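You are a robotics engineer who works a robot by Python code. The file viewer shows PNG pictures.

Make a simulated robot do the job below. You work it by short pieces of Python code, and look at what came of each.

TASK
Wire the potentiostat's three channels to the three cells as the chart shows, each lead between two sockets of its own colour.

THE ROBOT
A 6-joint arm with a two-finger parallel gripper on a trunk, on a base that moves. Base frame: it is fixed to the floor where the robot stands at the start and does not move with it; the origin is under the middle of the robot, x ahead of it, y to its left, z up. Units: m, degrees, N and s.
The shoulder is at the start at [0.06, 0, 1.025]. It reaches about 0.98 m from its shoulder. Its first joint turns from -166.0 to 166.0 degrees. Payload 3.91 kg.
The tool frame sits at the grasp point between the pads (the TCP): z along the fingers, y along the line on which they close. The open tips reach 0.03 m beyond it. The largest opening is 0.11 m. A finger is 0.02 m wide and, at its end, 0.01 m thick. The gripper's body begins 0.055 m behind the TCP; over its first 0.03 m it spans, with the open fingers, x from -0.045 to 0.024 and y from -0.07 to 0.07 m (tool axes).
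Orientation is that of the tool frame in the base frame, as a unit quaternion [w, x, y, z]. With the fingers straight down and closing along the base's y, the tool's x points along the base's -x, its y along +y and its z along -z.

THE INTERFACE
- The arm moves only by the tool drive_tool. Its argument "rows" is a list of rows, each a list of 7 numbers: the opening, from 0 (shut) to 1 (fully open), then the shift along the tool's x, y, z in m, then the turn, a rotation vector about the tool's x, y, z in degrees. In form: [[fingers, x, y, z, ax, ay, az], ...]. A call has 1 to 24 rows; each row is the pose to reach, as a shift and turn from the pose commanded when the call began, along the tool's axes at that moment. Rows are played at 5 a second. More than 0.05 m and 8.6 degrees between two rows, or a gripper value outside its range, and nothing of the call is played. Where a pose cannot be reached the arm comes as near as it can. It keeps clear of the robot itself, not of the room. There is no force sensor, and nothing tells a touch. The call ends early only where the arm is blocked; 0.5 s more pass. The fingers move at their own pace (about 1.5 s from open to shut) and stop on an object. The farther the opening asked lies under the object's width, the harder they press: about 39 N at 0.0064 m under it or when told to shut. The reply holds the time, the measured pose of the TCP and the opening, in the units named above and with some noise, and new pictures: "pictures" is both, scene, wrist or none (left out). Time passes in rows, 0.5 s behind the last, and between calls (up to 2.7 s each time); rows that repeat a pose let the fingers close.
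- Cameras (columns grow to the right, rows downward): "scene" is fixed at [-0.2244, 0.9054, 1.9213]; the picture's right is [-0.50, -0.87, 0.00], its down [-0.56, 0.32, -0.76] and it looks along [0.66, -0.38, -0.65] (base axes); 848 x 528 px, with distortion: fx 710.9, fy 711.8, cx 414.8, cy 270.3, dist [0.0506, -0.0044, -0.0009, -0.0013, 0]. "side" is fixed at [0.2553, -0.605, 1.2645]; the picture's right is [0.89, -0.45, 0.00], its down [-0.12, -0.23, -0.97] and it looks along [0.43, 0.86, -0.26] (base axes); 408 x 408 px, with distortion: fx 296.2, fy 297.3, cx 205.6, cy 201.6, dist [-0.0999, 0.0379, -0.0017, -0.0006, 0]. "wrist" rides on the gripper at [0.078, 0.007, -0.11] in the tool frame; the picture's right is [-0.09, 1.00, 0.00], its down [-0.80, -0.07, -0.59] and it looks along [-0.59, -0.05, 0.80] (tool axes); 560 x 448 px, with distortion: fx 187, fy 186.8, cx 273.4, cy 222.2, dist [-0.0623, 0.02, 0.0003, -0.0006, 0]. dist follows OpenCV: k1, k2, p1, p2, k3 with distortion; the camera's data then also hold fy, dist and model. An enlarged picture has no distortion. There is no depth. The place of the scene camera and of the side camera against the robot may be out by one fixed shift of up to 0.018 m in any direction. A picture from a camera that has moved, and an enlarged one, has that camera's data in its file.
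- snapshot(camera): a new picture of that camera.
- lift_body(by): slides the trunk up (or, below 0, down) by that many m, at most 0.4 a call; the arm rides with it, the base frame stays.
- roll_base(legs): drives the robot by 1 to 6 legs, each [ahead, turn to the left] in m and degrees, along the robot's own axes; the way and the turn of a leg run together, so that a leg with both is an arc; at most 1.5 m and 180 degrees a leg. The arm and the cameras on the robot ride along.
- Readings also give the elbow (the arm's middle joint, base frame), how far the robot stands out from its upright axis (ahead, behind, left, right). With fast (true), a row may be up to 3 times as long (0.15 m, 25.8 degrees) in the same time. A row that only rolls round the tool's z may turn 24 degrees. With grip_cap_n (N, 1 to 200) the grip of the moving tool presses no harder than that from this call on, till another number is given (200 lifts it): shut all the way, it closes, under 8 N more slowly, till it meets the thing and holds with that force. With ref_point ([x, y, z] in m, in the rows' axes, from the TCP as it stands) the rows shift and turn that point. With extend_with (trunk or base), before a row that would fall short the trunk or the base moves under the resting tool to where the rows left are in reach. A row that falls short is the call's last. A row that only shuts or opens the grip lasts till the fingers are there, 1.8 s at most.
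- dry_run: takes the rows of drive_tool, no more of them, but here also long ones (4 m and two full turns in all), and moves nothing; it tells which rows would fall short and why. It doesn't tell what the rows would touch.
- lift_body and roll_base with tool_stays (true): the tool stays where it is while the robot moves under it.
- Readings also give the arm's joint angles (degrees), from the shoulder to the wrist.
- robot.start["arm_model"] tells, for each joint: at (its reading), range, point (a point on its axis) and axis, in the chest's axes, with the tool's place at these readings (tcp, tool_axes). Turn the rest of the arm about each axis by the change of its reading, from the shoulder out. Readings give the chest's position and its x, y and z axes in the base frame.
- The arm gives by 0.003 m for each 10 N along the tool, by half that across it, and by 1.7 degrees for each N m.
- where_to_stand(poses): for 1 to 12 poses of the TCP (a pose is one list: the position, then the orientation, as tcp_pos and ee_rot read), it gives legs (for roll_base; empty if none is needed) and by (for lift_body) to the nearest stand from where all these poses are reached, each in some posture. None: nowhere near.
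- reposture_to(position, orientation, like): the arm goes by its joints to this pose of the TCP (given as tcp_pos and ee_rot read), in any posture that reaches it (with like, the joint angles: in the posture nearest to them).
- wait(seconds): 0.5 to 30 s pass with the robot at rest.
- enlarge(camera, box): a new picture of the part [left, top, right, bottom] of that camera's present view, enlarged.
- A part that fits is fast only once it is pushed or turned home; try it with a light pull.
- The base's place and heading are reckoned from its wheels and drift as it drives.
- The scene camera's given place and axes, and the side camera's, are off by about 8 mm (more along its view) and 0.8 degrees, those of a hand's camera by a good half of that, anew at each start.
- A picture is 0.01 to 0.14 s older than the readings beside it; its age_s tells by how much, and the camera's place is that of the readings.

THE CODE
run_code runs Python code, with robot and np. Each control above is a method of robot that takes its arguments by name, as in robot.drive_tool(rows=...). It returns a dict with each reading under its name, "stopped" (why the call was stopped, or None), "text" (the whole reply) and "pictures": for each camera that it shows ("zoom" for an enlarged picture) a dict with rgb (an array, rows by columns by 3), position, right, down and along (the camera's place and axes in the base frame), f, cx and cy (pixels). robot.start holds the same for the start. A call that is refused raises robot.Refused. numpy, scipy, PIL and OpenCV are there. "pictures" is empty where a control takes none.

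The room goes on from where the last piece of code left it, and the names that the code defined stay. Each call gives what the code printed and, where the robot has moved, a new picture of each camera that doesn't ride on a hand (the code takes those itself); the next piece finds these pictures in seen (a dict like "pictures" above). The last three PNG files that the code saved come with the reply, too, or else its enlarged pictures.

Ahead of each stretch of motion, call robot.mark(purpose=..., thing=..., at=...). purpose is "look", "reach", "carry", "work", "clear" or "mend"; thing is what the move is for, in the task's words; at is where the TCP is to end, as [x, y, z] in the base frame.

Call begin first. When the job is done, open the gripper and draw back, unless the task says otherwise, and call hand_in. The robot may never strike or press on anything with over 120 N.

Request:
begin()

```text
The code runs in /workdir/runs/start0.
time: 0.0
tcp_pos: [0.4908, 0.0644, 1.3042]
ee_rot: [0.0, 0.0, 1.0, 0.0]
grip_width: 0.1099
joint angles: [-8.5, 5.3, 0.0, 76.5, 0.0, 98.2, 8.5]
elbow: [0.1342, 0.0115, 1.4226]
trunk travel left (down, up): [-0.45, 0.16]
robot x, y, heading: [-0.0001, 0.0021, 0.0]
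stands out: [0.536, 0.26, 0.263, 0.263]
chest position: [-0.0009, -0.0006, 1.0255]
chest axes: [[1.0, 0.0, -0.0001], [0.0, 1.0, 0.0], [0.0001, 0.0, 1.0]]
at 0 s; pictures: scene, side
```

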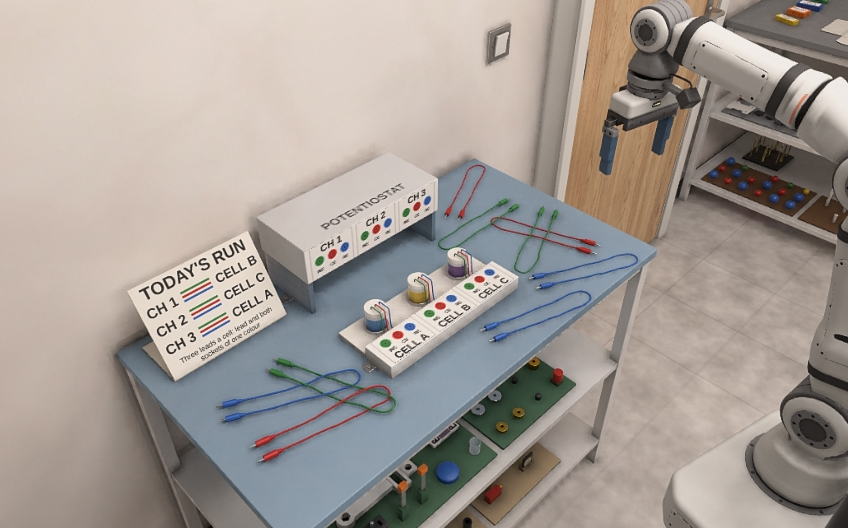

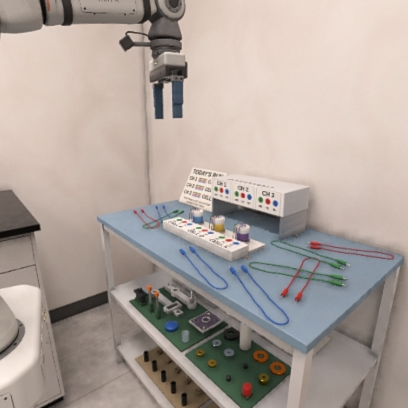

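```python
import numpy as np, json
from PIL import Image
print(robot.start.keys())
for k,v in robot.start.items():
    if k!='pictures': print(k, v)
for c,p in robot.start['pictures'].items():
    print(c,{k:(v if k!='rgb' else v.shape) for k,v in p.items()})
Z={}
def enl(cam,box,name):
    r=robot.enlarge(camera=cam,box=box)
    p=r['pictures']['zoom']; Z[name]=p
    Image.fromarray(p['rgb']).save(name+'.png')
    print(name,{k:(v if k!='rgb' else v.shape) for k,v in p.items()})
    return p
enl('scene',[110,210,310,390],'chart')
enl('scene',[290,170,450,290],'pot')
enl('scene',[340,235,530,385],'cells')
```

```text
dict_keys(['stopped', 'text', 'time', 'tcp_pos', 'ee_rot', 'grip_width', 'joint angles', 'elbow', 'trunk travel left (down, up)', 'robot x, y, heading', 'stands out', 'chest position', 'chest axes', 'pictures', 'arm_model'])
stopped None
text time: 0.0
tcp_pos: [0.4908, 0.0644, 1.3042]
ee_rot: [0.0, 0.0, 1.0, 0.0]
grip_width: 0.1099
joint angles: [-8.5, 5.3, 0.0, 76.5, 0.0, 98.2, 8.5]
elbow: [0.1342, 0.0115, 1.4226]
trunk travel left (down, up): [-0.45, 0.16]
robot x, y, heading: [-0.0001, 0.0021, 0.0]
stands out: [0.536, 0.26, 0.263, 0.263]
chest position: [-0.0009, -0.0006, 1.0255]
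chest axes: [[1.0, 0.0, -0.0001], [0.0, 1.0, 0.0], [0.0001, 0.0, 1.0]]
time 0.0
tcp_pos [0.4908, 0.0644, 1.3042]
ee_rot [0.0, 0.0, 1.0, 0.0]
grip_width 0.1099
joint angles [-8.5, 5.3, 0.0, 76.5, 0.0, 98.2, 8.5]
elbow [0.1342, 0.0115, 1.4226]
trunk travel left (down, up) [-0.45, 0.16]
robot x, y, heading [-0.0001, 0.0021, 0.0]
stands out [0.536, 0.26, 0.263, 0.263]
chest position [-0.0009, -0.0006, 1.0255]
chest axes [[1.0, 0.0, -0.0001], [0.0, 1.0, 0.0], [0.0001, 0.0, 1.0]]
arm_model {'at': [-8.47, 5.32, 0.0, 76.52, 0.0, 98.16, 8.47], 'range': [[-164.0, 164.0], [-84.0, 118.0], [0.0, 0.0], [2.0, 147.0], [-164.0, 164.0], [-115.0, 115.0], [-172.0, 172.0]], 'point': [[0.0599, 0.0, -0.1598], [0.0599, 0.0, 0.0002], [0.0709, 0.0016, 0.1196], [0.1338, 0.011, 0.3949], [0.2444, 0.0274, 0.4492], [0.4907, 0.0641, 0.4849], [0.4907, 0.0641, 0.4149]], 'axis': [[0.0001, 0.0, -1.0], [-0.1473, 0.9891, 0.0], [0.0, 0.0, 0.0], [-0.1473, 0.9891, 0.0], [0.9791, 0.1458, 0.142], [-0.1473, 0.9891, 0.0], [0.0, 0.0, -1.0]], 'slides': [False, False, False, False, False, False, False], 'tcp': [0.4907, 0.0641, 0.2799], 'tool_axes': [[-1.0, 0.0, 0.0], [0.0, 1.0, 0.0], [0.0, 0.0, -1.0]]}
scene {'position': array([-0.2244,  0.9054,  1.9213]), 'right': array([-0.4962, -0.8682,  0.    ]), 'down': array([-0.5602,  0.3202, -0.7639]), 'along': array([ 0.6632, -0.3791, -0.6453]), 'f': 710.9, 'cx': 414.8, 'cy': 270.3, 'fy': 711.8, 'dist': array([ 0.0506, -0.0044, -0.0009, -0.0013,  0.    ]), 'model': 'radial', 'age_s': 0.081, 'rgb': (528, 848, 3)}
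wrist {'position': array([0.4127, 0.071 , 1.4138]), 'right': array([ 8.660e-02,  9.962e-01, -3.000e-04]), 'down': array([ 0.8007, -0.0694,  0.5951]), 'along': array([ 0.5928, -0.0518, -0.8037]), 'f': 187.0, 'cx': 273.4, 'cy': 222.2, 'fy': 186.8, 'dist': array([-0.0623,  0.02  ,  0.0003, -0.0006,  0.    ]), 'model': 'radial', 'age_s': 0.033, 'rgb': (448, 560, 3)}
side {'position': array([ 0.2553, -0.605 ,  1.2645]), 'right': array([ 0.894, -0.448,  0.   ]), 'down': array([-0.1154, -0.2303, -0.9662]), 'along': array([ 0.4329,  0.8638, -0.2576]), 'f': 296.2, 'cx': 205.6, 'cy': 201.6, 'fy': 297.3, 'dist': array([-0.0999,  0.0379, -0.0017, -0.0006,  0.    ]), 'model': 'radial', 'age_s': 0.108, 'rgb': (408, 408, 3)}
chart {'position': array([-0.2244,  0.9054,  1.9213]), 'right': array([-0.4962, -0.8682,  0.    ]), 'down': array([-0.5602,  0.3202, -0.7639]), 'along': array([ 0.6632, -0.3791, -0.6453]), 'f': 2088.1, 'cx': 1020.3, 'cy': 176.3, 'age_s': 0.081, 'rgb': (527, 848, 3)}
pot {'position': array([-0.2244,  0.9054,  1.9213]), 'right': array([-0.4962, -0.8682,  0.    ]), 'down': array([-0.5602,  0.3202, -0.7639]), 'along': array([ 0.6632, -0.3791, -0.6453]), 'f': 3128.6, 'cx': 620.5, 'cy': 440.0, 'age_s': 0.081, 'rgb': (527, 848, 3)}
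cells {'position': array([-0.2244,  0.9054,  1.9213]), 'right': array([-0.4962, -0.8682,  0.    ]), 'down': array([-0.5602,  0.3202, -0.7639]), 'along': array([ 0.6632, -0.3791, -0.6453]), 'f': 2501.2, 'cx': 352.9, 'cy': 124.0, 'age_s': 0.081, 'rgb': (527, 848, 3)}
at 0 s; pictures: chart.png, pot.png, cells.png
```

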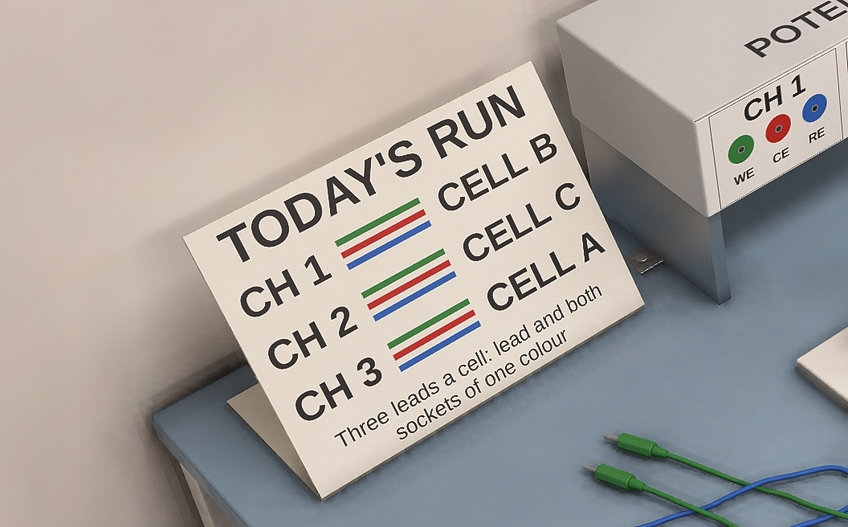

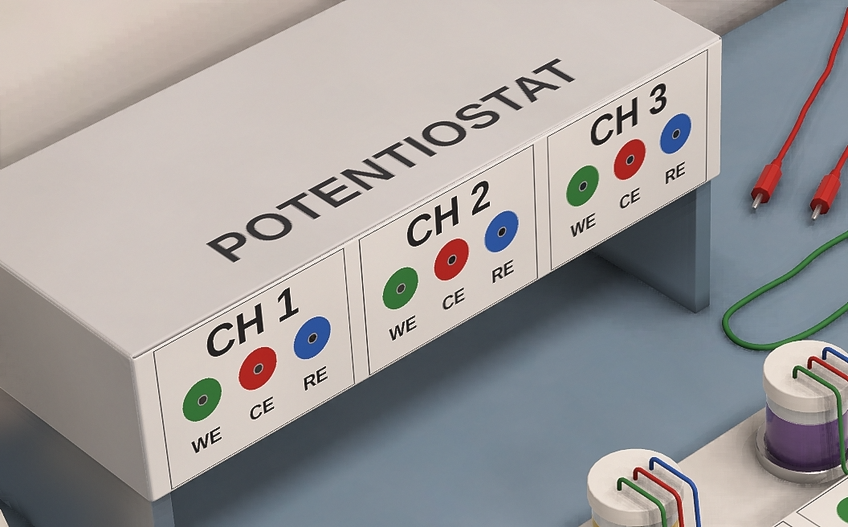

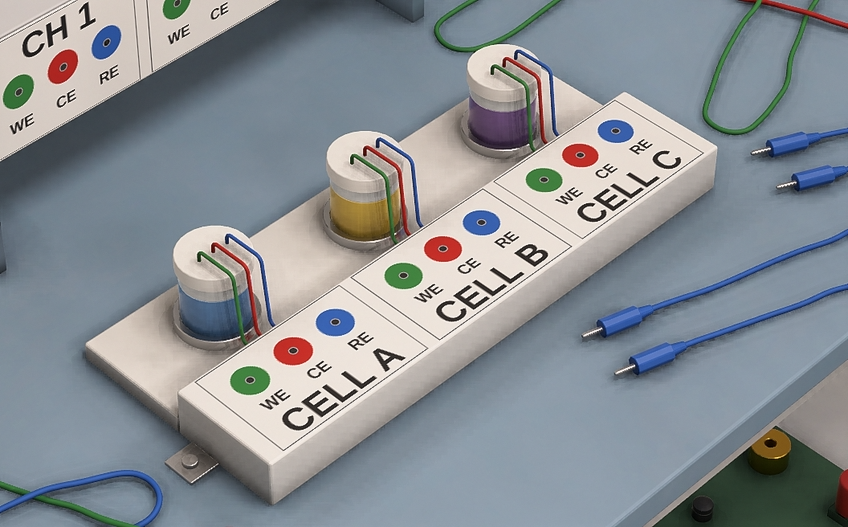

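```python
enl('scene',[205,345,405,475],'left')
enl('scene',[425,155,625,285],'right')
enl('scene',[470,235,660,355],'blue')
```

```text
left {'position': array([-0.2244,  0.9054,  1.9213]), 'right': array([-0.4962, -0.8682,  0.    ]), 'down': array([-0.5602,  0.3202, -0.7639]), 'along': array([ 0.6632, -0.3791, -0.6453]), 'f': 2892.7, 'cx': 867.9, 'cy': -302.2, 'age_s': 0.081, 'rgb': (527, 848, 3)}
right {'position': array([-0.2244,  0.9054,  1.9213]), 'right': array([-0.4962, -0.8682,  0.    ]), 'down': array([-0.5602,  0.3202, -0.7639]), 'along': array([ 0.6632, -0.3791, -0.6453]), 'f': 2889.1, 'cx': -22.5, 'cy': 467.0, 'age_s': 0.081, 'rgb': (527, 848, 3)}
blue {'position': array([-0.2244,  0.9054,  1.9213]), 'right': array([-0.4962, -0.8682,  0.    ]), 'down': array([-0.5602,  0.3202, -0.7639]), 'along': array([ 0.6632, -0.3791, -0.6453]), 'f': 3124.3, 'cx': -233.8, 'cy': 155.0, 'age_s': 0.081, 'rgb': (527, 848, 3)}
at 0 s; pictures: left.png, right.png, blue.png
```

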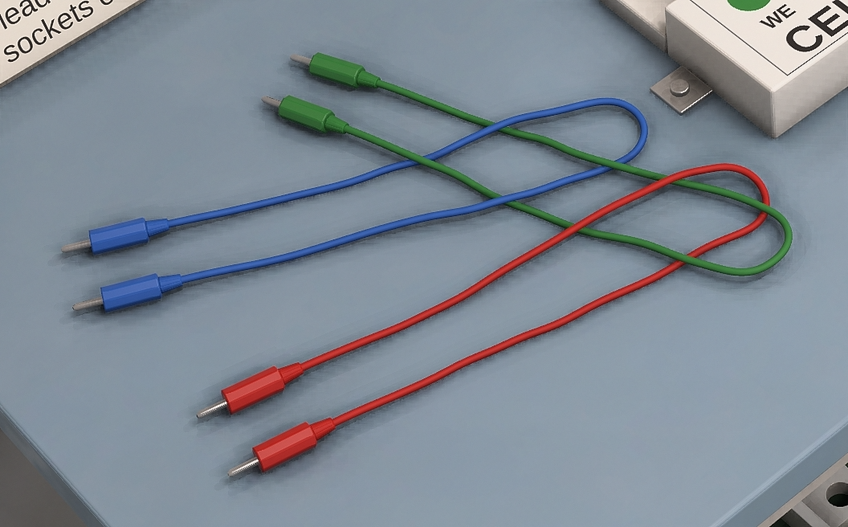

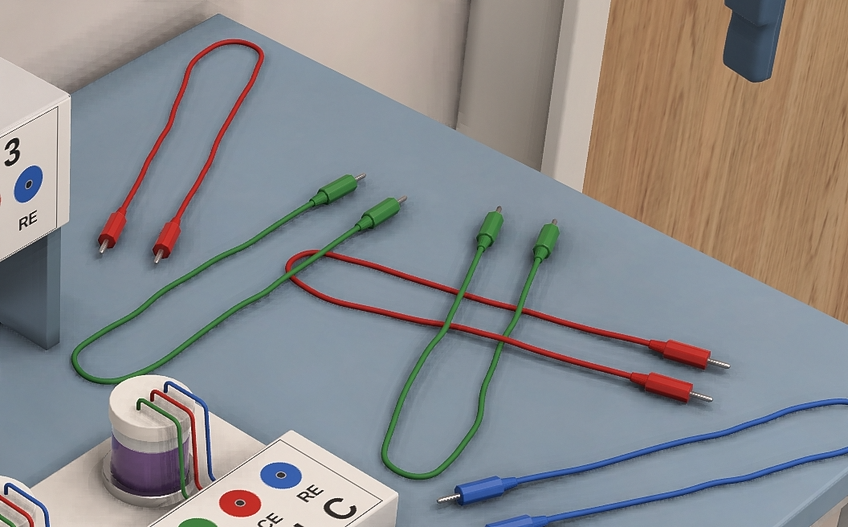

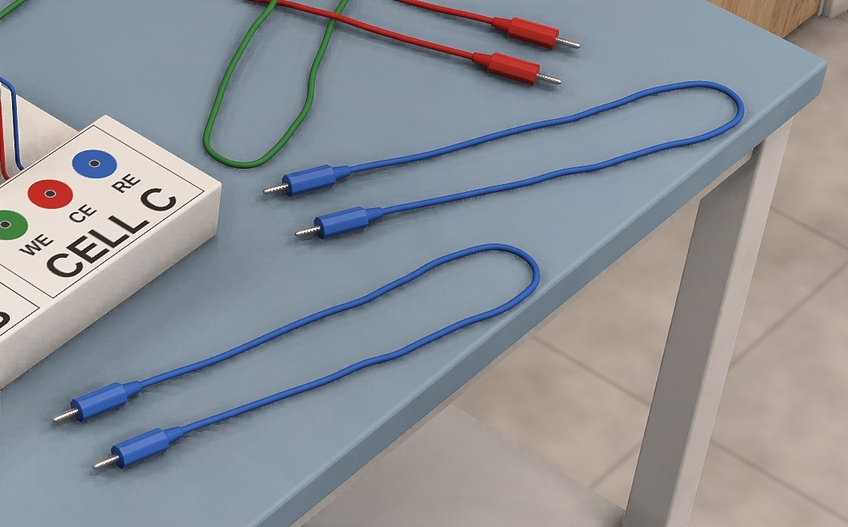

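```python
enl('side',[150,160,320,270],'s_mid')
enl('side',[220,220,408,340],'s_right')
Image.fromarray(robot.start['pictures']['wrist']['rgb']).resize((1120,896),Image.LANCZOS).save('w0.png')
```

```text
s_mid {'position': array([ 0.2553, -0.605 ,  1.2645]), 'right': array([ 0.894, -0.448,  0.   ]), 'down': array([-0.1154, -0.2303, -0.9662]), 'along': array([ 0.4329,  0.8638, -0.2576]), 'f': 698.4, 'cx': 132.3, 'cy': 171.4, 'age_s': 0.108, 'rgb': (408, 408, 3)}
s_right {'position': array([ 0.2553, -0.605 ,  1.2645]), 'right': array([ 0.894, -0.448,  0.   ]), 'down': array([-0.1154, -0.2303, -0.9662]), 'along': array([ 0.4329,  0.8638, -0.2576]), 'f': 603.2, 'cx': -29.4, 'cy': 35.9, 'age_s': 0.108, 'rgb': (408, 408, 3)}
at 0 s; pictures: s_mid.png, s_right.png, w0.png
```

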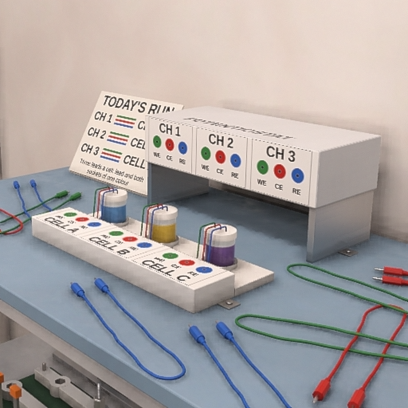

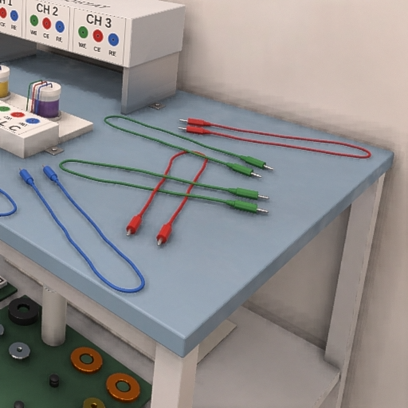

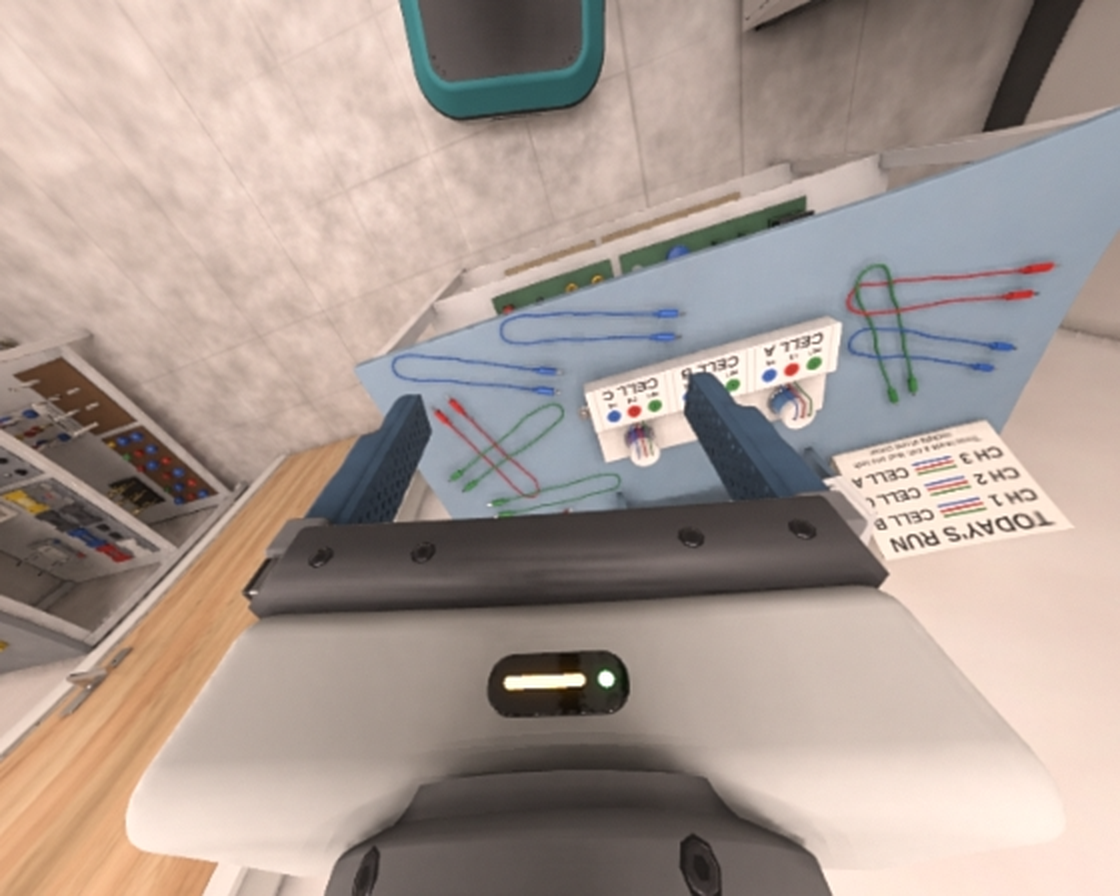

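```python
import cv2, os
from scipy.spatial.transform import Rotation as Rot
from scipy.optimize import least_squares
np.set_printoptions(precision=4,suppress=True,linewidth=160)
def zoom(cam,box,name=None):
    r=robot.enlarge(camera=cam,box=[float(b) for b in box])
    p=r['pictures']['zoom']; p['cam']=cam
    if name:
        Z[name]=p; Image.fromarray(p['rgb']).save(name+'.png')
    return p
r=robot.snapshot(camera='wrist'); print(r.keys()); print(r['text'])
r=robot.enlarge(camera='wrist',box=[290,150,430,240]); print(r.keys()); print(r['text'])
p=zoom('wrist',[285,150,430,240],'w_cells'); print({k:(v if k!='rgb' else v.shape) for k,v in p.items()})
zoom('side',[208,170,288,230],'s_pot')
zoom('side',[165,200,255,265],'s_cell')
```

```text
dict_keys(['stopped', 'text', 'taken', 'pictures'])
taken
dict_keys(['stopped', 'text', '3.81 times; it has an f, cx and cy of its own', 'pictures'])
3.81 times; it has an f, cx and cy of its own
{'position': array([0.4127, 0.071 , 1.4138]), 'right': array([ 0.0866,  0.9962, -0.0003]), 'down': array([ 0.8007, -0.0694,  0.5951]), 'along': array([ 0.5928, -0.0518, -0.8037]), 'f': 689.2, 'cx': -42.9, 'cy': 327.8, 'age_s': 0.033, 'rgb': (445, 560, 3), 'cam': 'wrist'}
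at 0 s; pictures: w_cells.png, s_pot.png, s_cell.png
```

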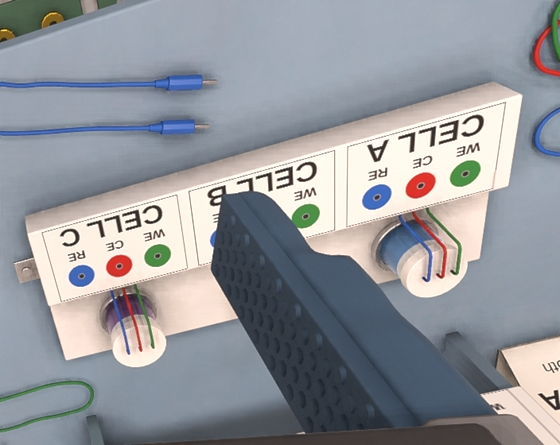

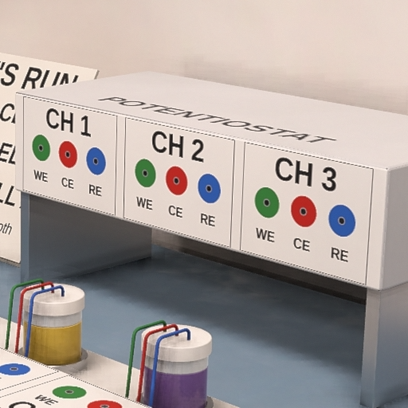

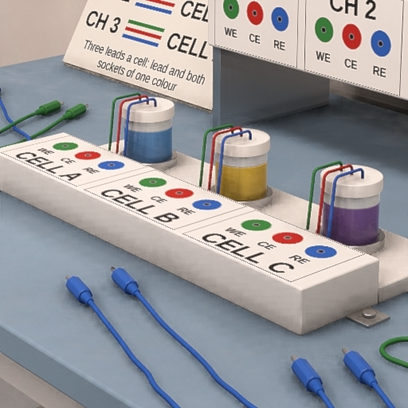

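```python
def ray(p,uv):
    u,v=uv
    x=(u-p['cx'])/p['f']; y=(v-p['cy'])/p.get('fy',p['f'])
    if 'dist' in p:
        K=np.eye(3)
        xy=cv2.undistortPoints(np.array([[[x,y]]],float),K,np.array(p['dist'],float))[0,0]; x,y=xy
    d=x*p['right']+y*p['down']+p['along']
    return np.array(p['position'],float),d/np.linalg.norm(d)
def proj(p,X):
    X=np.atleast_2d(X)-p['position']
    z=X@p['along']; x=X@p['right']/z; y=X@p['down']/z
    if 'dist' in p:
        k1,k2,p1,p2,k3=p['dist']; r2=x*x+y*y; s=1+k1*r2+k2*r2*r2
        x,y=x*s+2*p1*x*y+p2*(r2+2*x*x), y*s+p1*(r2+2*y*y)+2*p2*x*y
    return np.stack([x*p['f']+p['cx'],y*p.get('fy',p['f'])+p['cy']],-1).squeeze()
def tri(rays):
    A=np.zeros((3,3));b=np.zeros(3)
    for o,d in rays:
        M=np.eye(3)-np.outer(d,d);A+=M;b+=M@o
    X=np.linalg.solve(A,b)
    return X,[np.linalg.norm(np.cross(X-o,d)) for o,d in rays]
def onz(p,uv,z):
    o,d=ray(p,uv); return o+d*(z-o[2])/d[2]
def cmask(rgb,col):
    a=rgb.astype(float); R,G,B=a[...,0],a[...,1],a[...,2]
    if col=='g': return (G>R*1.15+5)&(G>B*1.15+5)
    if col=='r': return (R>G*1.7+10)&(R>B*1.7+10)
    if col=='b': return (B>R*1.7+5)&(B>G*1.3+5)
def discs(p,col,amin=80):
    m=cmask(p['rgb'],col).astype(np.uint8)
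    cs,_=cv2.findContours(m,cv2.RETR_EXTERNAL,cv2.CHAIN_APPROX_NONE)
    out=[]
    for c in cs:
        if len(c)<15: continue
        A=cv2.contourArea(c)
        if A<amin: continue
        (u,v),(a,b),t=cv2.fitEllipse(c)
        q=A/(np.pi*a*b/4)
        if 0.96<q<1.04 and max(a,b)/min(a,b)<4: out.append((round(u,2),round(v,2),round(a,1),round(b,1),round(q,3)))
    return sorted(out)
zoom('scene',[305,185,445,275],'pot6')
zoom('scene',[372,285,472,355],'cellAB6')
zoom('scene',[420,255,520,325],'cellBC6')
for n in ['pot6','cellAB6','cellBC6','cells','s_pot','s_cell','w_cells']:
    for c in 'grb': print(n,c,discs(Z[n],c))
```

```text
pot6 g [(98.39, 444.95, 41.4, 63.9, 0.999), (362.92, 296.35, 37.9, 61.0, 0.999), (605.97, 159.74, 34.8, 58.6, 0.999)]
pot6 r [(172.67, 403.19, 40.3, 63.0, 0.999), (431.05, 258.03, 36.9, 60.0, 0.999), (668.58, 124.65, 33.7, 58.1, 0.999)]
pot6 b [(245.24, 362.43, 38.9, 61.6, 0.999), (497.59, 220.69, 35.6, 58.9, 0.999), (729.97, 90.1, 32.6, 56.8, 0.999)]
cellAB6 g [(148.84, 438.24, 60.5, 85.0, 1.0), (477.46, 214.18, 55.3, 81.3, 1.0)]
cellAB6 r [(241.11, 375.35, 59.1, 83.7, 1.0), (561.88, 156.52, 53.7, 80.2, 0.999)]
cellAB6 b [(331.21, 313.89, 56.8, 82.2, 1.0), (644.36, 100.21, 52.0, 78.6, 0.999)]
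cellBC6 g [(116.09, 439.97, 55.6, 81.1, 1.0), (417.05, 234.64, 50.7, 78.0, 0.999)]
cellBC6 r [(200.52, 382.41, 53.7, 80.1, 1.0), (494.66, 181.7, 49.1, 77.0, 0.999)]
cellBC6 b [(283.03, 326.08, 52.0, 78.6, 0.999), (570.41, 130.05, 47.5, 75.5, 0.999)]
cells g [(17.91, 91.3, 24.4, 37.9, 0.997), (249.65, 380.12, 28.0, 39.2, 0.998), (403.16, 275.53, 25.4, 37.3, 0.998), (543.57, 179.64, 23.1, 35.9, 0.998)]
cells r [(62.4, 66.36, 23.6, 37.2, 0.998), (292.79, 350.74, 26.9, 38.3, 0.998), (442.51, 248.67, 24.6, 36.8, 0.997), (579.83, 154.97, 22.2, 35.1, 0.997)]
cells b [(105.89, 41.87, 22.8, 36.0, 0.997), (334.84, 322.08, 25.9, 37.2, 0.997), (481.04, 222.38, 23.3, 35.9, 0.997), (615.17, 130.87, 21.3, 34.4, 0.997)]
s_pot g [(40.84, 147.44, 15.9, 25.0, 0.994), (68.7, 391.75, 11.2, 32.8, 0.989), (144.92, 172.68, 18.7, 27.3, 0.994), (266.59, 202.11, 22.5, 29.5, 0.996)]
s_pot r [(67.54, 153.85, 16.7, 25.5, 0.995), (176.09, 180.19, 19.7, 27.6, 0.996), (303.16, 210.93, 23.3, 30.4, 0.996)]
s_pot b [(13.55, 369.0, 9.9, 28.9, 0.988), (95.51, 160.69, 16.7, 25.5, 0.995), (208.74, 188.1, 19.8, 27.6, 0.995), (341.48, 220.28, 24.1, 30.3, 0.997)]
s_cell g [(64.8, 145.93, 6.4, 24.9, 0.974), (152.24, 181.95, 8.3, 25.9, 0.987), (255.75, 224.69, 9.9, 28.5, 0.989), (323.56, 29.36, 16.6, 23.7, 0.994)]
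s_cell r [(87.21, 155.1, 6.6, 24.3, 0.978), (178.78, 192.92, 8.3, 26.1, 0.989), (254.56, 12.73, 14.7, 22.4, 0.993), (287.25, 237.85, 10.2, 29.2, 0.992), (351.39, 36.05, 17.1, 24.6, 0.994)]
s_cell b [(110.89, 164.91, 6.3, 23.8, 0.974), (206.37, 204.24, 8.1, 26.1, 0.982), (279.51, 18.69, 14.8, 22.3, 0.993), (320.3, 251.36, 10.4, 29.2, 0.988), (380.28, 43.12, 17.4, 24.8, 0.996)]
w_cells g [(157.18, 255.17, 20.5, 25.7, 0.996), (305.29, 215.56, 20.8, 28.6, 0.995), (464.67, 173.18, 20.7, 32.5, 0.997)]
w_cells r [(118.77, 265.4, 20.4, 25.5, 0.996), (420.03, 185.0, 20.7, 31.4, 0.998)]
w_cells b [(81.18, 275.44, 19.2, 23.7, 0.996), (376.39, 196.57, 19.6, 29.6, 0.996)]
at 0 s; pictures: pot6.png, cellAB6.png, cellBC6.png
```

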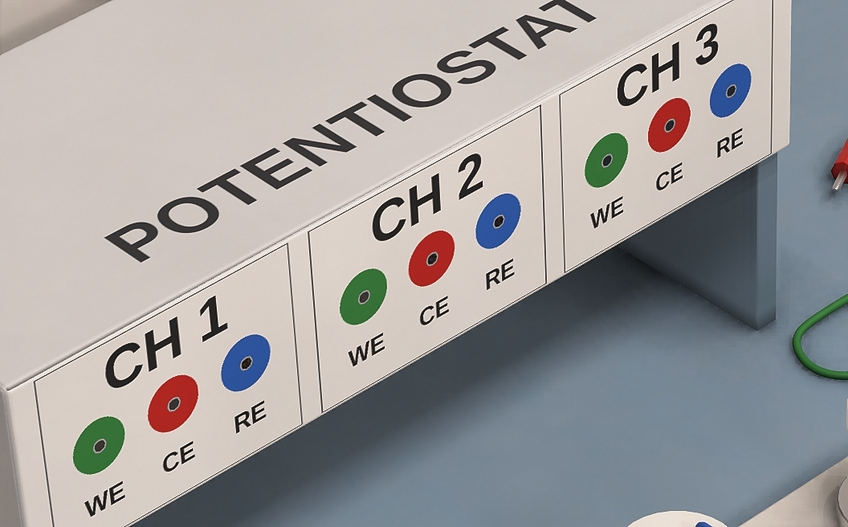

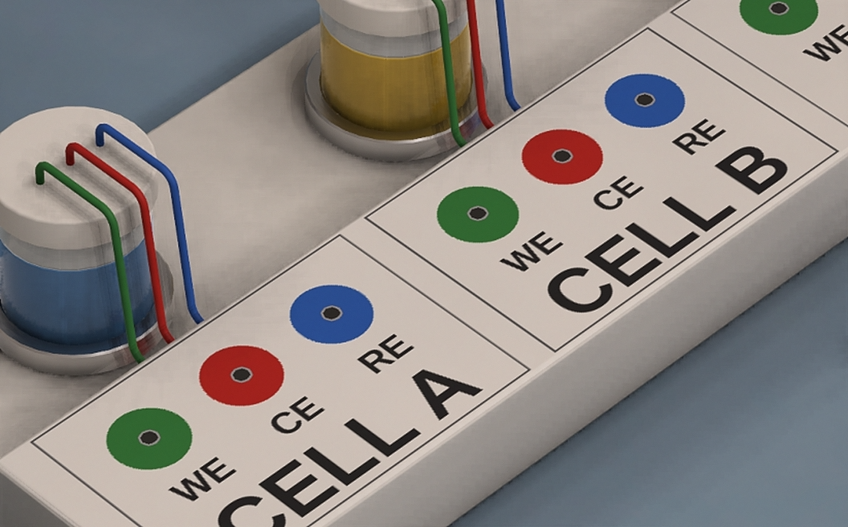

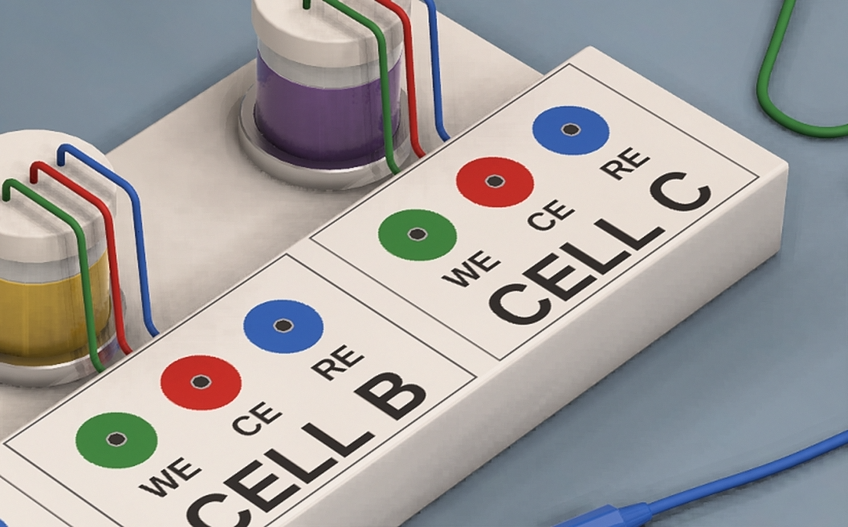

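```python
obs=[]  # (picture, name, uv)
def add(n,names,pts):
    for a,b in zip(names,pts): obs.append((Z[n],a,np.array(b[:2],float)))
for c in 'grb':
    add('pot6',['1'+c,'2'+c,'3'+c],discs(Z['pot6'],c))
    add('cellAB6',['A'+c,'B'+c],discs(Z['cellAB6'],c))
    add('cellBC6',['C'+c],discs(Z['cellBC6'],c)[1:])
    add('s_pot',['1'+c,'2'+c,'3'+c],[d for d in discs(Z['s_pot'],c) if d[1]<300])
    add('s_cell',['A'+c,'B'+c,'C'+c],[d for d in discs(Z['s_cell'],c) if d[1]>100])
add('w_cells',['Cg','Bg','Ag'],discs(Z['w_cells'],'g'))
add('w_cells',['Cr','Ar'],discs(Z['w_cells'],'r'))
add('w_cells',['Cb','Ab'],discs(Z['w_cells'],'b'))
S={}
for k in [a+c for a in '123ABC' for c in 'grb']:
    X,e=tri([ray(p,uv) for p,n,uv in obs if n==k]); S[k]=X; print(k,X,np.array(e)*1000)
for a in '123ABC': print(a,np.linalg.norm(S[a+'g']-S[a+'r']),np.linalg.norm(S[a+'b']-S[a+'r']))
print(S['3r']-S['1r'],S['Cr']-S['Ar'])
```

```text
1g [0.8652 0.5106 0.9828] [0.8009 0.8009]
1r [0.8734 0.4779 0.9829] [0.7264 0.7264]
1b [0.8818 0.4452 0.9829] [0.6528 0.6528]
2g [0.8958 0.3904 0.9828] [0.5705 0.5705]
2r [0.9042 0.3577 0.9829] [0.5292 0.5292]
2b [0.9127 0.325  0.9828] [0.5178 0.5178]
3g [0.9268 0.27   0.9827] [0.4448 0.4448]
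3r [0.9353 0.2373 0.9826] [0.4432 0.4432]
3b [0.9437 0.2045 0.9826] [0.3783 0.3783]
Ag [0.6743 0.4615 0.886 ] [2.2214 4.2808 6.21  ]
Ar [0.6823 0.4288 0.886 ] [1.9344 4.1306 5.7862]
Ab [0.6905 0.3961 0.8858] [1.6751 3.9236 5.3136]
Bg [0.7039 0.3412 0.8859] [1.2028 3.8344 4.753 ]
Br [0.7097 0.3083 0.8852] [1.4643 1.4643]
Bb [0.718  0.2757 0.8853] [1.5462 1.5462]
Cg [0.7339 0.2204 0.8855] [0.2481 3.5397 3.5442]
Cr [0.7421 0.1874 0.8853] [0.2809 3.5046 3.2434]
Cb [0.7503 0.1545 0.8853] [0.4946 3.4037 2.9815]
1 0.0336594033359021 0.0337769765753414
2 0.033774334631243845 0.03383144773301681
3 0.03378174187462269 0.03388346643022562
A 0.033682046925259515 0.03375474475970437
B 0.03336912932638139 0.033714726246899356
C 0.03395817688968999 0.033895952991522905
[ 0.0618 -0.2406 -0.0003] [ 0.0598 -0.2414 -0.0007]
at 0 s; pictures: none, as the robot has not moved
```

```python
zoom('wrist',[410,110,550,215],'w_left')
zoom('wrist',[175,145,345,270],'w_right')
zoom('side',[120,190,200,240],'s_left')
```

```text
at 0 s; pictures: w_left.png, w_right.png, s_left.png
```

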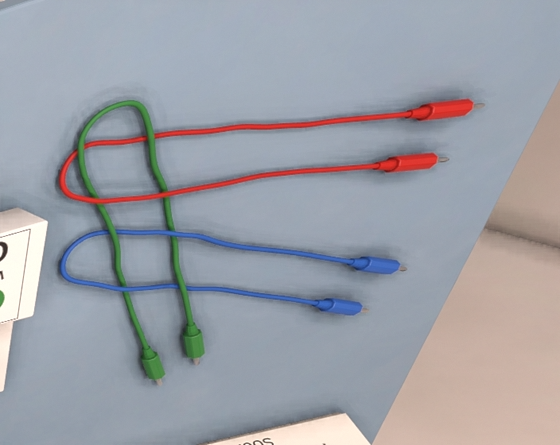

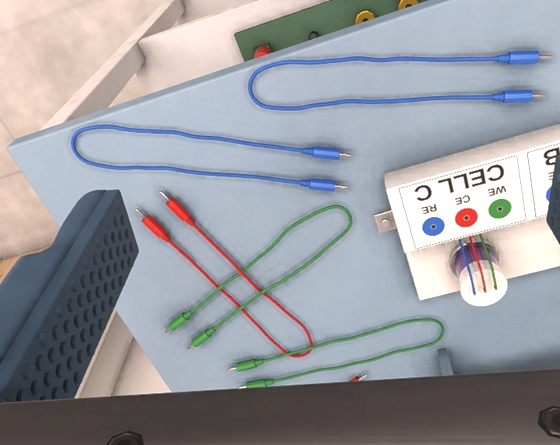

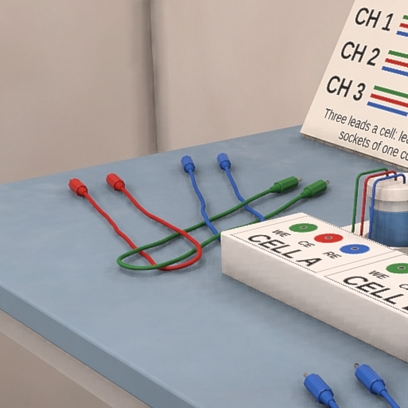

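```python
def addp(n,d):
    for k,v in d.items(): obs2.append((Z[n],k,np.array(v,float)))
obs2=[]
for n in ['left','right','blue','pot','cells','chart']: Z[n]['cam']='scene'
for n in ['s_mid','s_right']: Z[n]['cam']='side'
# plug body centres
addp('left',dict(G1a=(335,69),G1b=(306,114),B1a=(119,235),B1b=(131,293),R1a=(254,390),R1b=(286,447)))
addp('w_left',dict(G1a=(152,366),G1b=(194,345),B1a=(345,307),B1b=(382,265),R1a=(416,162),R1b=(450,109)))
addp('s_left',dict(G1a=(315,189),G1b=(287,185),B1a=(223,160),B1b=(187,163),R1a=(114,181),R1b=(77,185)))
addp('right',dict(R3a=(112,229),R3b=(167,238),G3a=(339,188),G3b=(381,212),G2a=(490,227),G2b=(547,240),R2a=(687,353),R2b=(668,388)))
addp('blue',dict(B3a=(311,180),B3b=(343,221),B2a=(100,401),B2b=(141,448)))
addp('w_right',dict(B2b=(524,57),B2a=(519,96),B3b=(326,153),B3a=(322,185),R2b=(177,208),R2a=(153,226),G2b=(178,321),G2a=(200,338),G3b=(246,365),G3a=(257,384)))
addp('s_cell',dict(B2b=(77,288),B2a=(123,278),B3b=(304,372),B3a=(356,365)))
addp('s_right',dict(R2b=(133,225),R2a=(164,234),G2b=(246,205),G2a=(246,193),G3b=(242,169),G3a=(255,161),R3b=(195,129),R3a=(196,122)))
def corr(p,cp):
    # cp: dx,dy,dz, rx,ry,rz in camera axes
    R=np.stack([p['right'],p['down'],p['along']],1)
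    U,_,Vt=np.linalg.svd(R);R=U@Vt
    R2=R@Rot.from_rotvec(cp[3:6]).as_matrix()
    q=dict(p);q['position']=p['position']+R@cp[:3];q['right'],q['down'],q['along']=R2.T
    return q
pl=sorted({n for _,n,_ in obs2})
def sockets(x):
    # x: ox,oy,yaw,pitch,group,zc, px,py(offset of pot in bench axes),zp,yaw2
    out={}
    for rowk,(o,yaw,z) in {'ABC':(x[0:2],x[2],x[5]),'123':(x[6:8],x[9],x[8])}.items():
        ey=np.array([-np.sin(yaw),np.cos(yaw)])
        for i,a in enumerate(rowk):
            for j,c in enumerate('grb'):
                out[a+c]=np.r_[o+ey*((1-i)*x[4]+(1-j)*x[3]),z]
    return out
cams=['scene','side','wrist']
sig={'scene':np.r_[[.012]*3,[.010]*3],'side':np.r_[[.012]*3,[.010]*3],'wrist':np.r_[[.003]*3,[.005]*3]}
def res(x):
    Sx=sockets(x[:10]); C={c:x[10+6*i:16+6*i] for i,c in enumerate(cams)}
    zp=x[28]; P={k:np.r_[x[29+2*i:31+2*i],zp] for i,k in enumerate(pl)}
    r=[]
    for p,n,uv in obs: r+=list((proj(corr(p,C[p['cam']]),Sx[n])-uv)/0.4)
    for p,n,uv in obs2: r+=list((proj(corr(p,C[p['cam']]),P[n])-uv)/1.5)
    for c in cams: r+=list(C[c]/sig[c])
    return np.array(r)
x0=np.r_[S['Br'][:2],0.245,0.034,0.125,0.885,S['2r'][:2],0.983,0.245,np.zeros(18),0.855]
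for k in pl: x0=np.r_[x0,tri([ray(p,uv) for p,n,uv in obs2 if n==k])[0][:2]]
sol=least_squares(res,x0,loss='soft_l1'); x=sol.x
print(x[:10],np.degrees(x[[2,9]]),x[28]); print(np.abs(sol.fun).max(),sol.fun.std())
CC={c:x[10+6*i:16+6*i] for i,c in enumerate(cams)}; print(CC)
cov=np.linalg.inv(sol.jac.T@sol.jac); print(np.sqrt(np.diag(cov))[:29])
S=sockets(x[:10]); PL={k:np.r_[x[29+2*i:31+2*i],x[28]] for i,k in enumerate(pl)}
yaw=x[2]; EX=np.array([np.cos(yaw),np.sin(yaw),0]);EY=np.array([-np.sin(yaw),np.cos(yaw),0]);EZ=np.array([0,0,1.])
O=np.r_[S['Br'][:2],0]
def tob(X): X=np.array(X)-O; return np.array([X@EX,X@EY,X@EZ]).T
def fromb(b): return O+b[0]*EX+b[1]*EY+b[2]*EZ
for k in pl: print(k,PL[k],tob(PL[k]))
for k in S: print(k,S[k],tob(S[k]))
```

```text
[0.7101 0.3073 0.2321 0.0337 0.1239 0.8918 0.9029 0.3528 0.9904 0.2319] [13.2979 13.2864] 0.86290144397083
2.0115437409012626 0.44398130337827246
{'scene': array([-0.0072,  0.0077, -0.0019,  0.0086,  0.0064,  0.0201]), 'side': array([-0.0041, -0.0031,  0.01  ,  0.0027,  0.0057,  0.0019]), 'wrist': array([-0.0011,  0.0003, -0.    ,  0.0039,  0.0045, -0.0045])}
[0.0053 0.0043 0.0054 0.0003 0.0012 0.0063 0.0068 0.005  0.0056 0.0055 0.0082 0.0057 0.0106 0.0026 0.0048 0.004  0.0055 0.0051 0.0071 0.0022 0.0056 0.0027
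 0.0032 0.0029 0.0029 0.0045 0.0038 0.0045 0.0066]
B1a [0.7154 0.7758 0.8629] [0.1129 0.4547 0.8629]
B1b [0.6801 0.7825 0.8629] [0.0801 0.4694 0.8629]
B2a [0.627  0.2339 0.8629] [-0.0978 -0.0524  0.8629]
B2b [0.5911 0.2353 0.8629] [-0.1324 -0.0427  0.8629]
B3a [0.7041 0.0441 0.8629] [-0.0664 -0.2548  0.8629]
B3b [0.6696 0.0508 0.8629] [-0.0985 -0.2403  0.8629]
G1a [0.7611 0.6474 0.8629] [0.1278 0.3193 0.8629]
G1b [0.7417 0.6712 0.8629] [0.1144 0.3468 0.8629]
G2a [ 0.9043 -0.122   0.8629] [ 0.0902 -0.4625  0.8629]
G2b [ 0.875  -0.1438  0.8629] [ 0.0567 -0.477   0.8629]
G3a [ 0.99   -0.0663  0.8629] [ 0.1864 -0.428   0.8629]
G3b [ 0.9542 -0.0736  0.8629] [ 0.1499 -0.4269  0.8629]
R1a [0.5996 0.7543 0.8629] [-0.0047  0.4604  0.8629]
R1b [0.5642 0.7535 0.8629] [-0.0394  0.4677  0.8629]
R2a [ 0.7403 -0.1405  0.8629] [-0.0736 -0.4428  0.8629]
R2b [ 0.7208 -0.1089  0.8629] [-0.0854 -0.4076  0.8629]
R3a [1.0285 0.0822 0.8629] [ 0.258  -0.2924  0.8629]
R3b [1.0018 0.0583 0.8629] [ 0.2265 -0.3094  0.8629]
Ag [0.6739 0.4607 0.8918] [-0.      0.1575  0.8918]
Ar [0.6816 0.4279 0.8918] [-0.      0.1239  0.8918]
Ab [0.6894 0.3951 0.8918] [-0.      0.0902  0.8918]
Bg [0.7024 0.3401 0.8918] [0.     0.0337 0.8918]
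Br [0.7101 0.3073 0.8918] [0.     0.     0.8918]
Bb [0.7179 0.2746 0.8918] [-0.     -0.0337  0.8918]
Cg [0.7309 0.2196 0.8918] [ 0.     -0.0902  0.8918]
Cr [0.7386 0.1868 0.8918] [ 0.     -0.1239  0.8918]
Cb [0.7464 0.154  0.8918] [ 0.     -0.1575  0.8918]
1g [0.8667 0.5061 0.9904] [0.1981 0.1574 0.9904]
1r [0.8744 0.4733 0.9904] [0.1981 0.1237 0.9904]
1b [0.8822 0.4405 0.9904] [0.1981 0.09   0.9904]
2g [0.8951 0.3856 0.9904] [0.198  0.0336 0.9904]
2r [0.9029 0.3528 0.9904] [ 0.198  -0.0001  0.9904]
2b [0.9106 0.32   0.9904] [ 0.198  -0.0338  0.9904]
3g [0.9236 0.265  0.9904] [ 0.198  -0.0903  0.9904]
3r [0.9313 0.2322 0.9904] [ 0.198  -0.124   0.9904]
3b [0.9391 0.1994 0.9904] [ 0.198  -0.1577  0.9904]
at 0 s; pictures: none, as the robot has not moved
```

```python
def ortho(pics,xr=(-0.25,0.45),yr=(-0.62,0.62),z=0.860,s=1000,C=None):
    xs=np.arange(xr[1],xr[0],-1/s); ys=np.arange(yr[1],yr[0],-1/s)
    Xb,Yb=np.meshgrid(xs,ys,indexing='ij')
    W=O+Xb[...,None]*EX+Yb[...,None]*EY+z*EZ
    out=np.zeros(Xb.shape+(3,),np.uint8)
    for p in pics:
        q=corr(p,CC[p['cam']]) if C is None else p
        uv=proj(q,W.reshape(-1,3)).reshape(Xb.shape+(2,)).astype(np.float32)
        h,w=p['rgb'].shape[:2]
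        ok=(uv[...,0]>=0)&(uv[...,0]<w-1)&(uv[...,1]>=0)&(uv[...,1]<h-1)&(((W-q['position'])@q['along'])>0)
        im=cv2.remap(p['rgb'],uv[...,0],uv[...,1],cv2.INTER_LINEAR)
        out[ok]=im[ok]
    out=np.ascontiguousarray(out)
    for gx in np.arange(-0.3,0.5,0.1):
        r=int(round((xr[1]-gx)*s))
        if 0<=r<out.shape[0]:
            out[r,::4]=0; cv2.putText(out,'%.1f'%gx,(2,r-2),0,0.45,(0,0,0),1)
    for gy in np.arange(-0.7,0.7,0.1):
        c=int(round((yr[1]-gy)*s))
        if 0<=c<out.shape[1]:
            out[::4,c]=0; cv2.putText(out,'%.1f'%gy,(c+2,12),0,0.45,(0,0,0),1)
    return out
def scene_tiles():
    T=[zoom('scene',[100,130,680,500])]
    for l,t in [(110,330),(230,390),(150,220),(300,270),(420,240),(420,150),(280,150)]:
        T.append(zoom('scene',[l,t,min(l+245,848),min(t+150,528)]))
    return T
T0=scene_tiles()
Image.fromarray(ortho(T0)).save('map.png')
# box corners etc.
def ct(n): return corr(Z[n],CC[Z[n]['cam']])
def tb(*a):
    X,e=tri([ray(ct(n),uv) for n,uv in a]); return tob(X),np.round(np.array(e)*1000,1)
print('pot top front left',tb(('pot',(134,358)),('s_pot',(17,93))))
print('pot top front right',tb(('pot',(721,38)),('s_pot',(389,170))))
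print('pot bottom front right',tb(('pot',(720,176)),('s_pot',(383,290))))
print('cell C lid',tb(('cells',(502,65)),('s_cell',(359,176))))
print('cell A lid',tb(('cells',(211,248)),('s_cell',(151,103))))
print('block corner',tb(('cells',(716,146)),('s_cell',(302,290))))
print('block corner bottom',tb(('cells',(716,185)),('s_cell',(302,334))))
print('block corner',tb(('cells',(625,93)),('s_cell',(378,259))))
print('robot in bench',tob([0,0,0]))
```

```text
pot top front left (array([0.1995, 0.1904, 1.033 ]), array([0.2, 0.2]))
pot top front right (array([ 0.1995, -0.1929,  1.0328]), array([0., 0.]))
pot bottom front right (array([ 0.2001, -0.1935,  0.9461]), array([1.4, 1.4]))
cell C lid (array([ 0.0719, -0.1269,  0.9233]), array([0.8, 0.8]))
cell A lid (array([0.0705, 0.1226, 0.9259]), array([0.1, 0.1]))
block corner (array([-0.0537, -0.1929,  0.89  ]), array([0.3, 0.3]))
block corner bottom (array([-0.0553, -0.1947,  0.8582]), array([0.6, 0.6]))
block corner (array([ 0.0223, -0.1923,  0.8908]), array([0.3, 0.3]))
robot in bench [-0.7618 -0.1358  0.    ]
at 0 s; pictures: map.png
```

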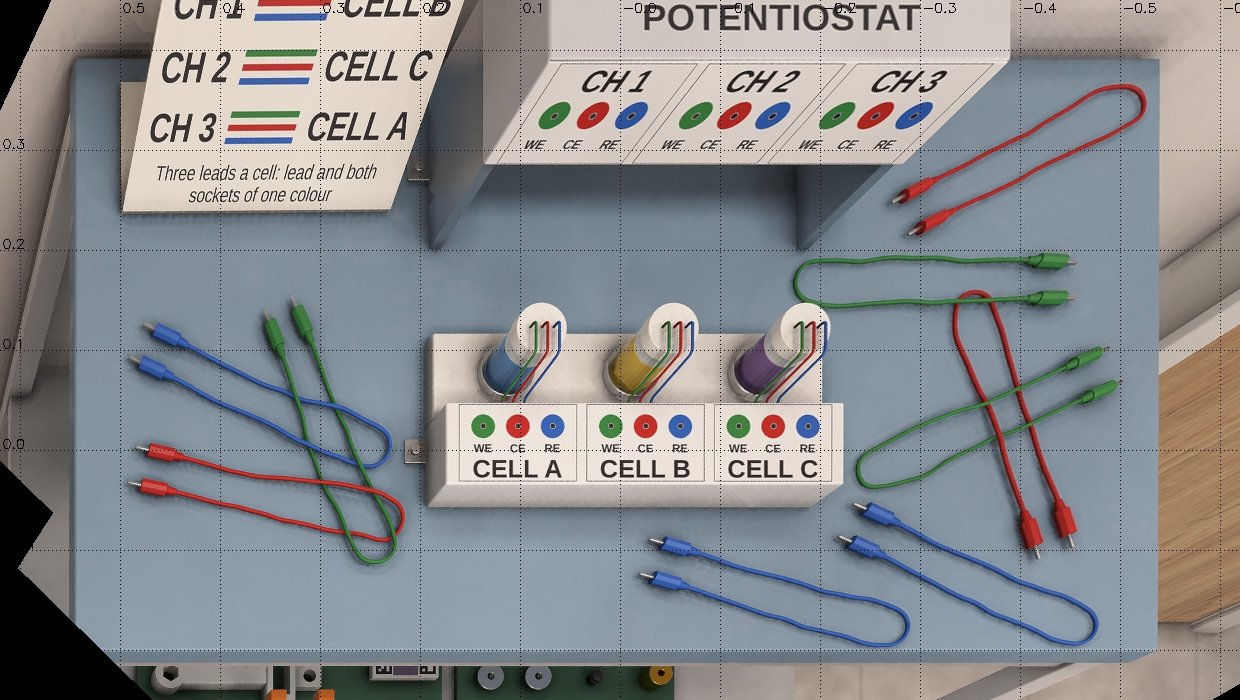

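```python
zoom('scene',[295,355,405,425],'x1')
zoom('scene',[480,190,605,270],'x2')
zoom('scene',[230,425,310,470],'x3')
```

```text
at 0 s; pictures: x1.png, x2.png, x3.png
```

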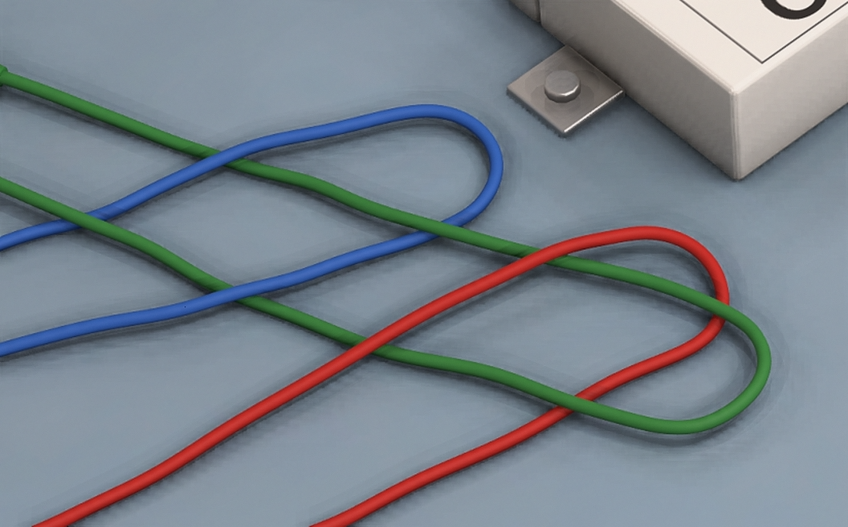

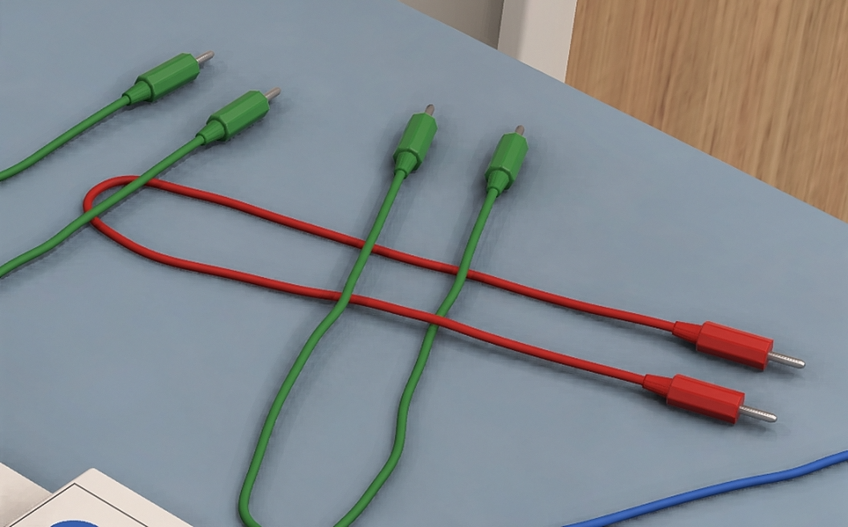

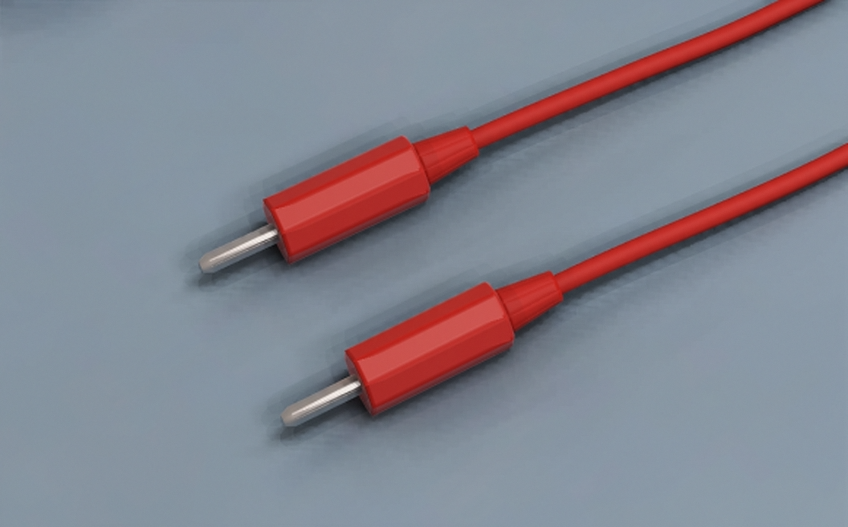

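```python
zoom('scene',[560,0,760,185],'h1')
zoom('side',[95,0,225,130],'h2')
Image.fromarray(Z['h2']['rgb']).resize((816,816),Image.LANCZOS).save('h2.png')
zoom('wrist',[150,170,430,280],'h3')
```

```text
at 0 s; pictures: h1.png, h2.png, h3.png
```

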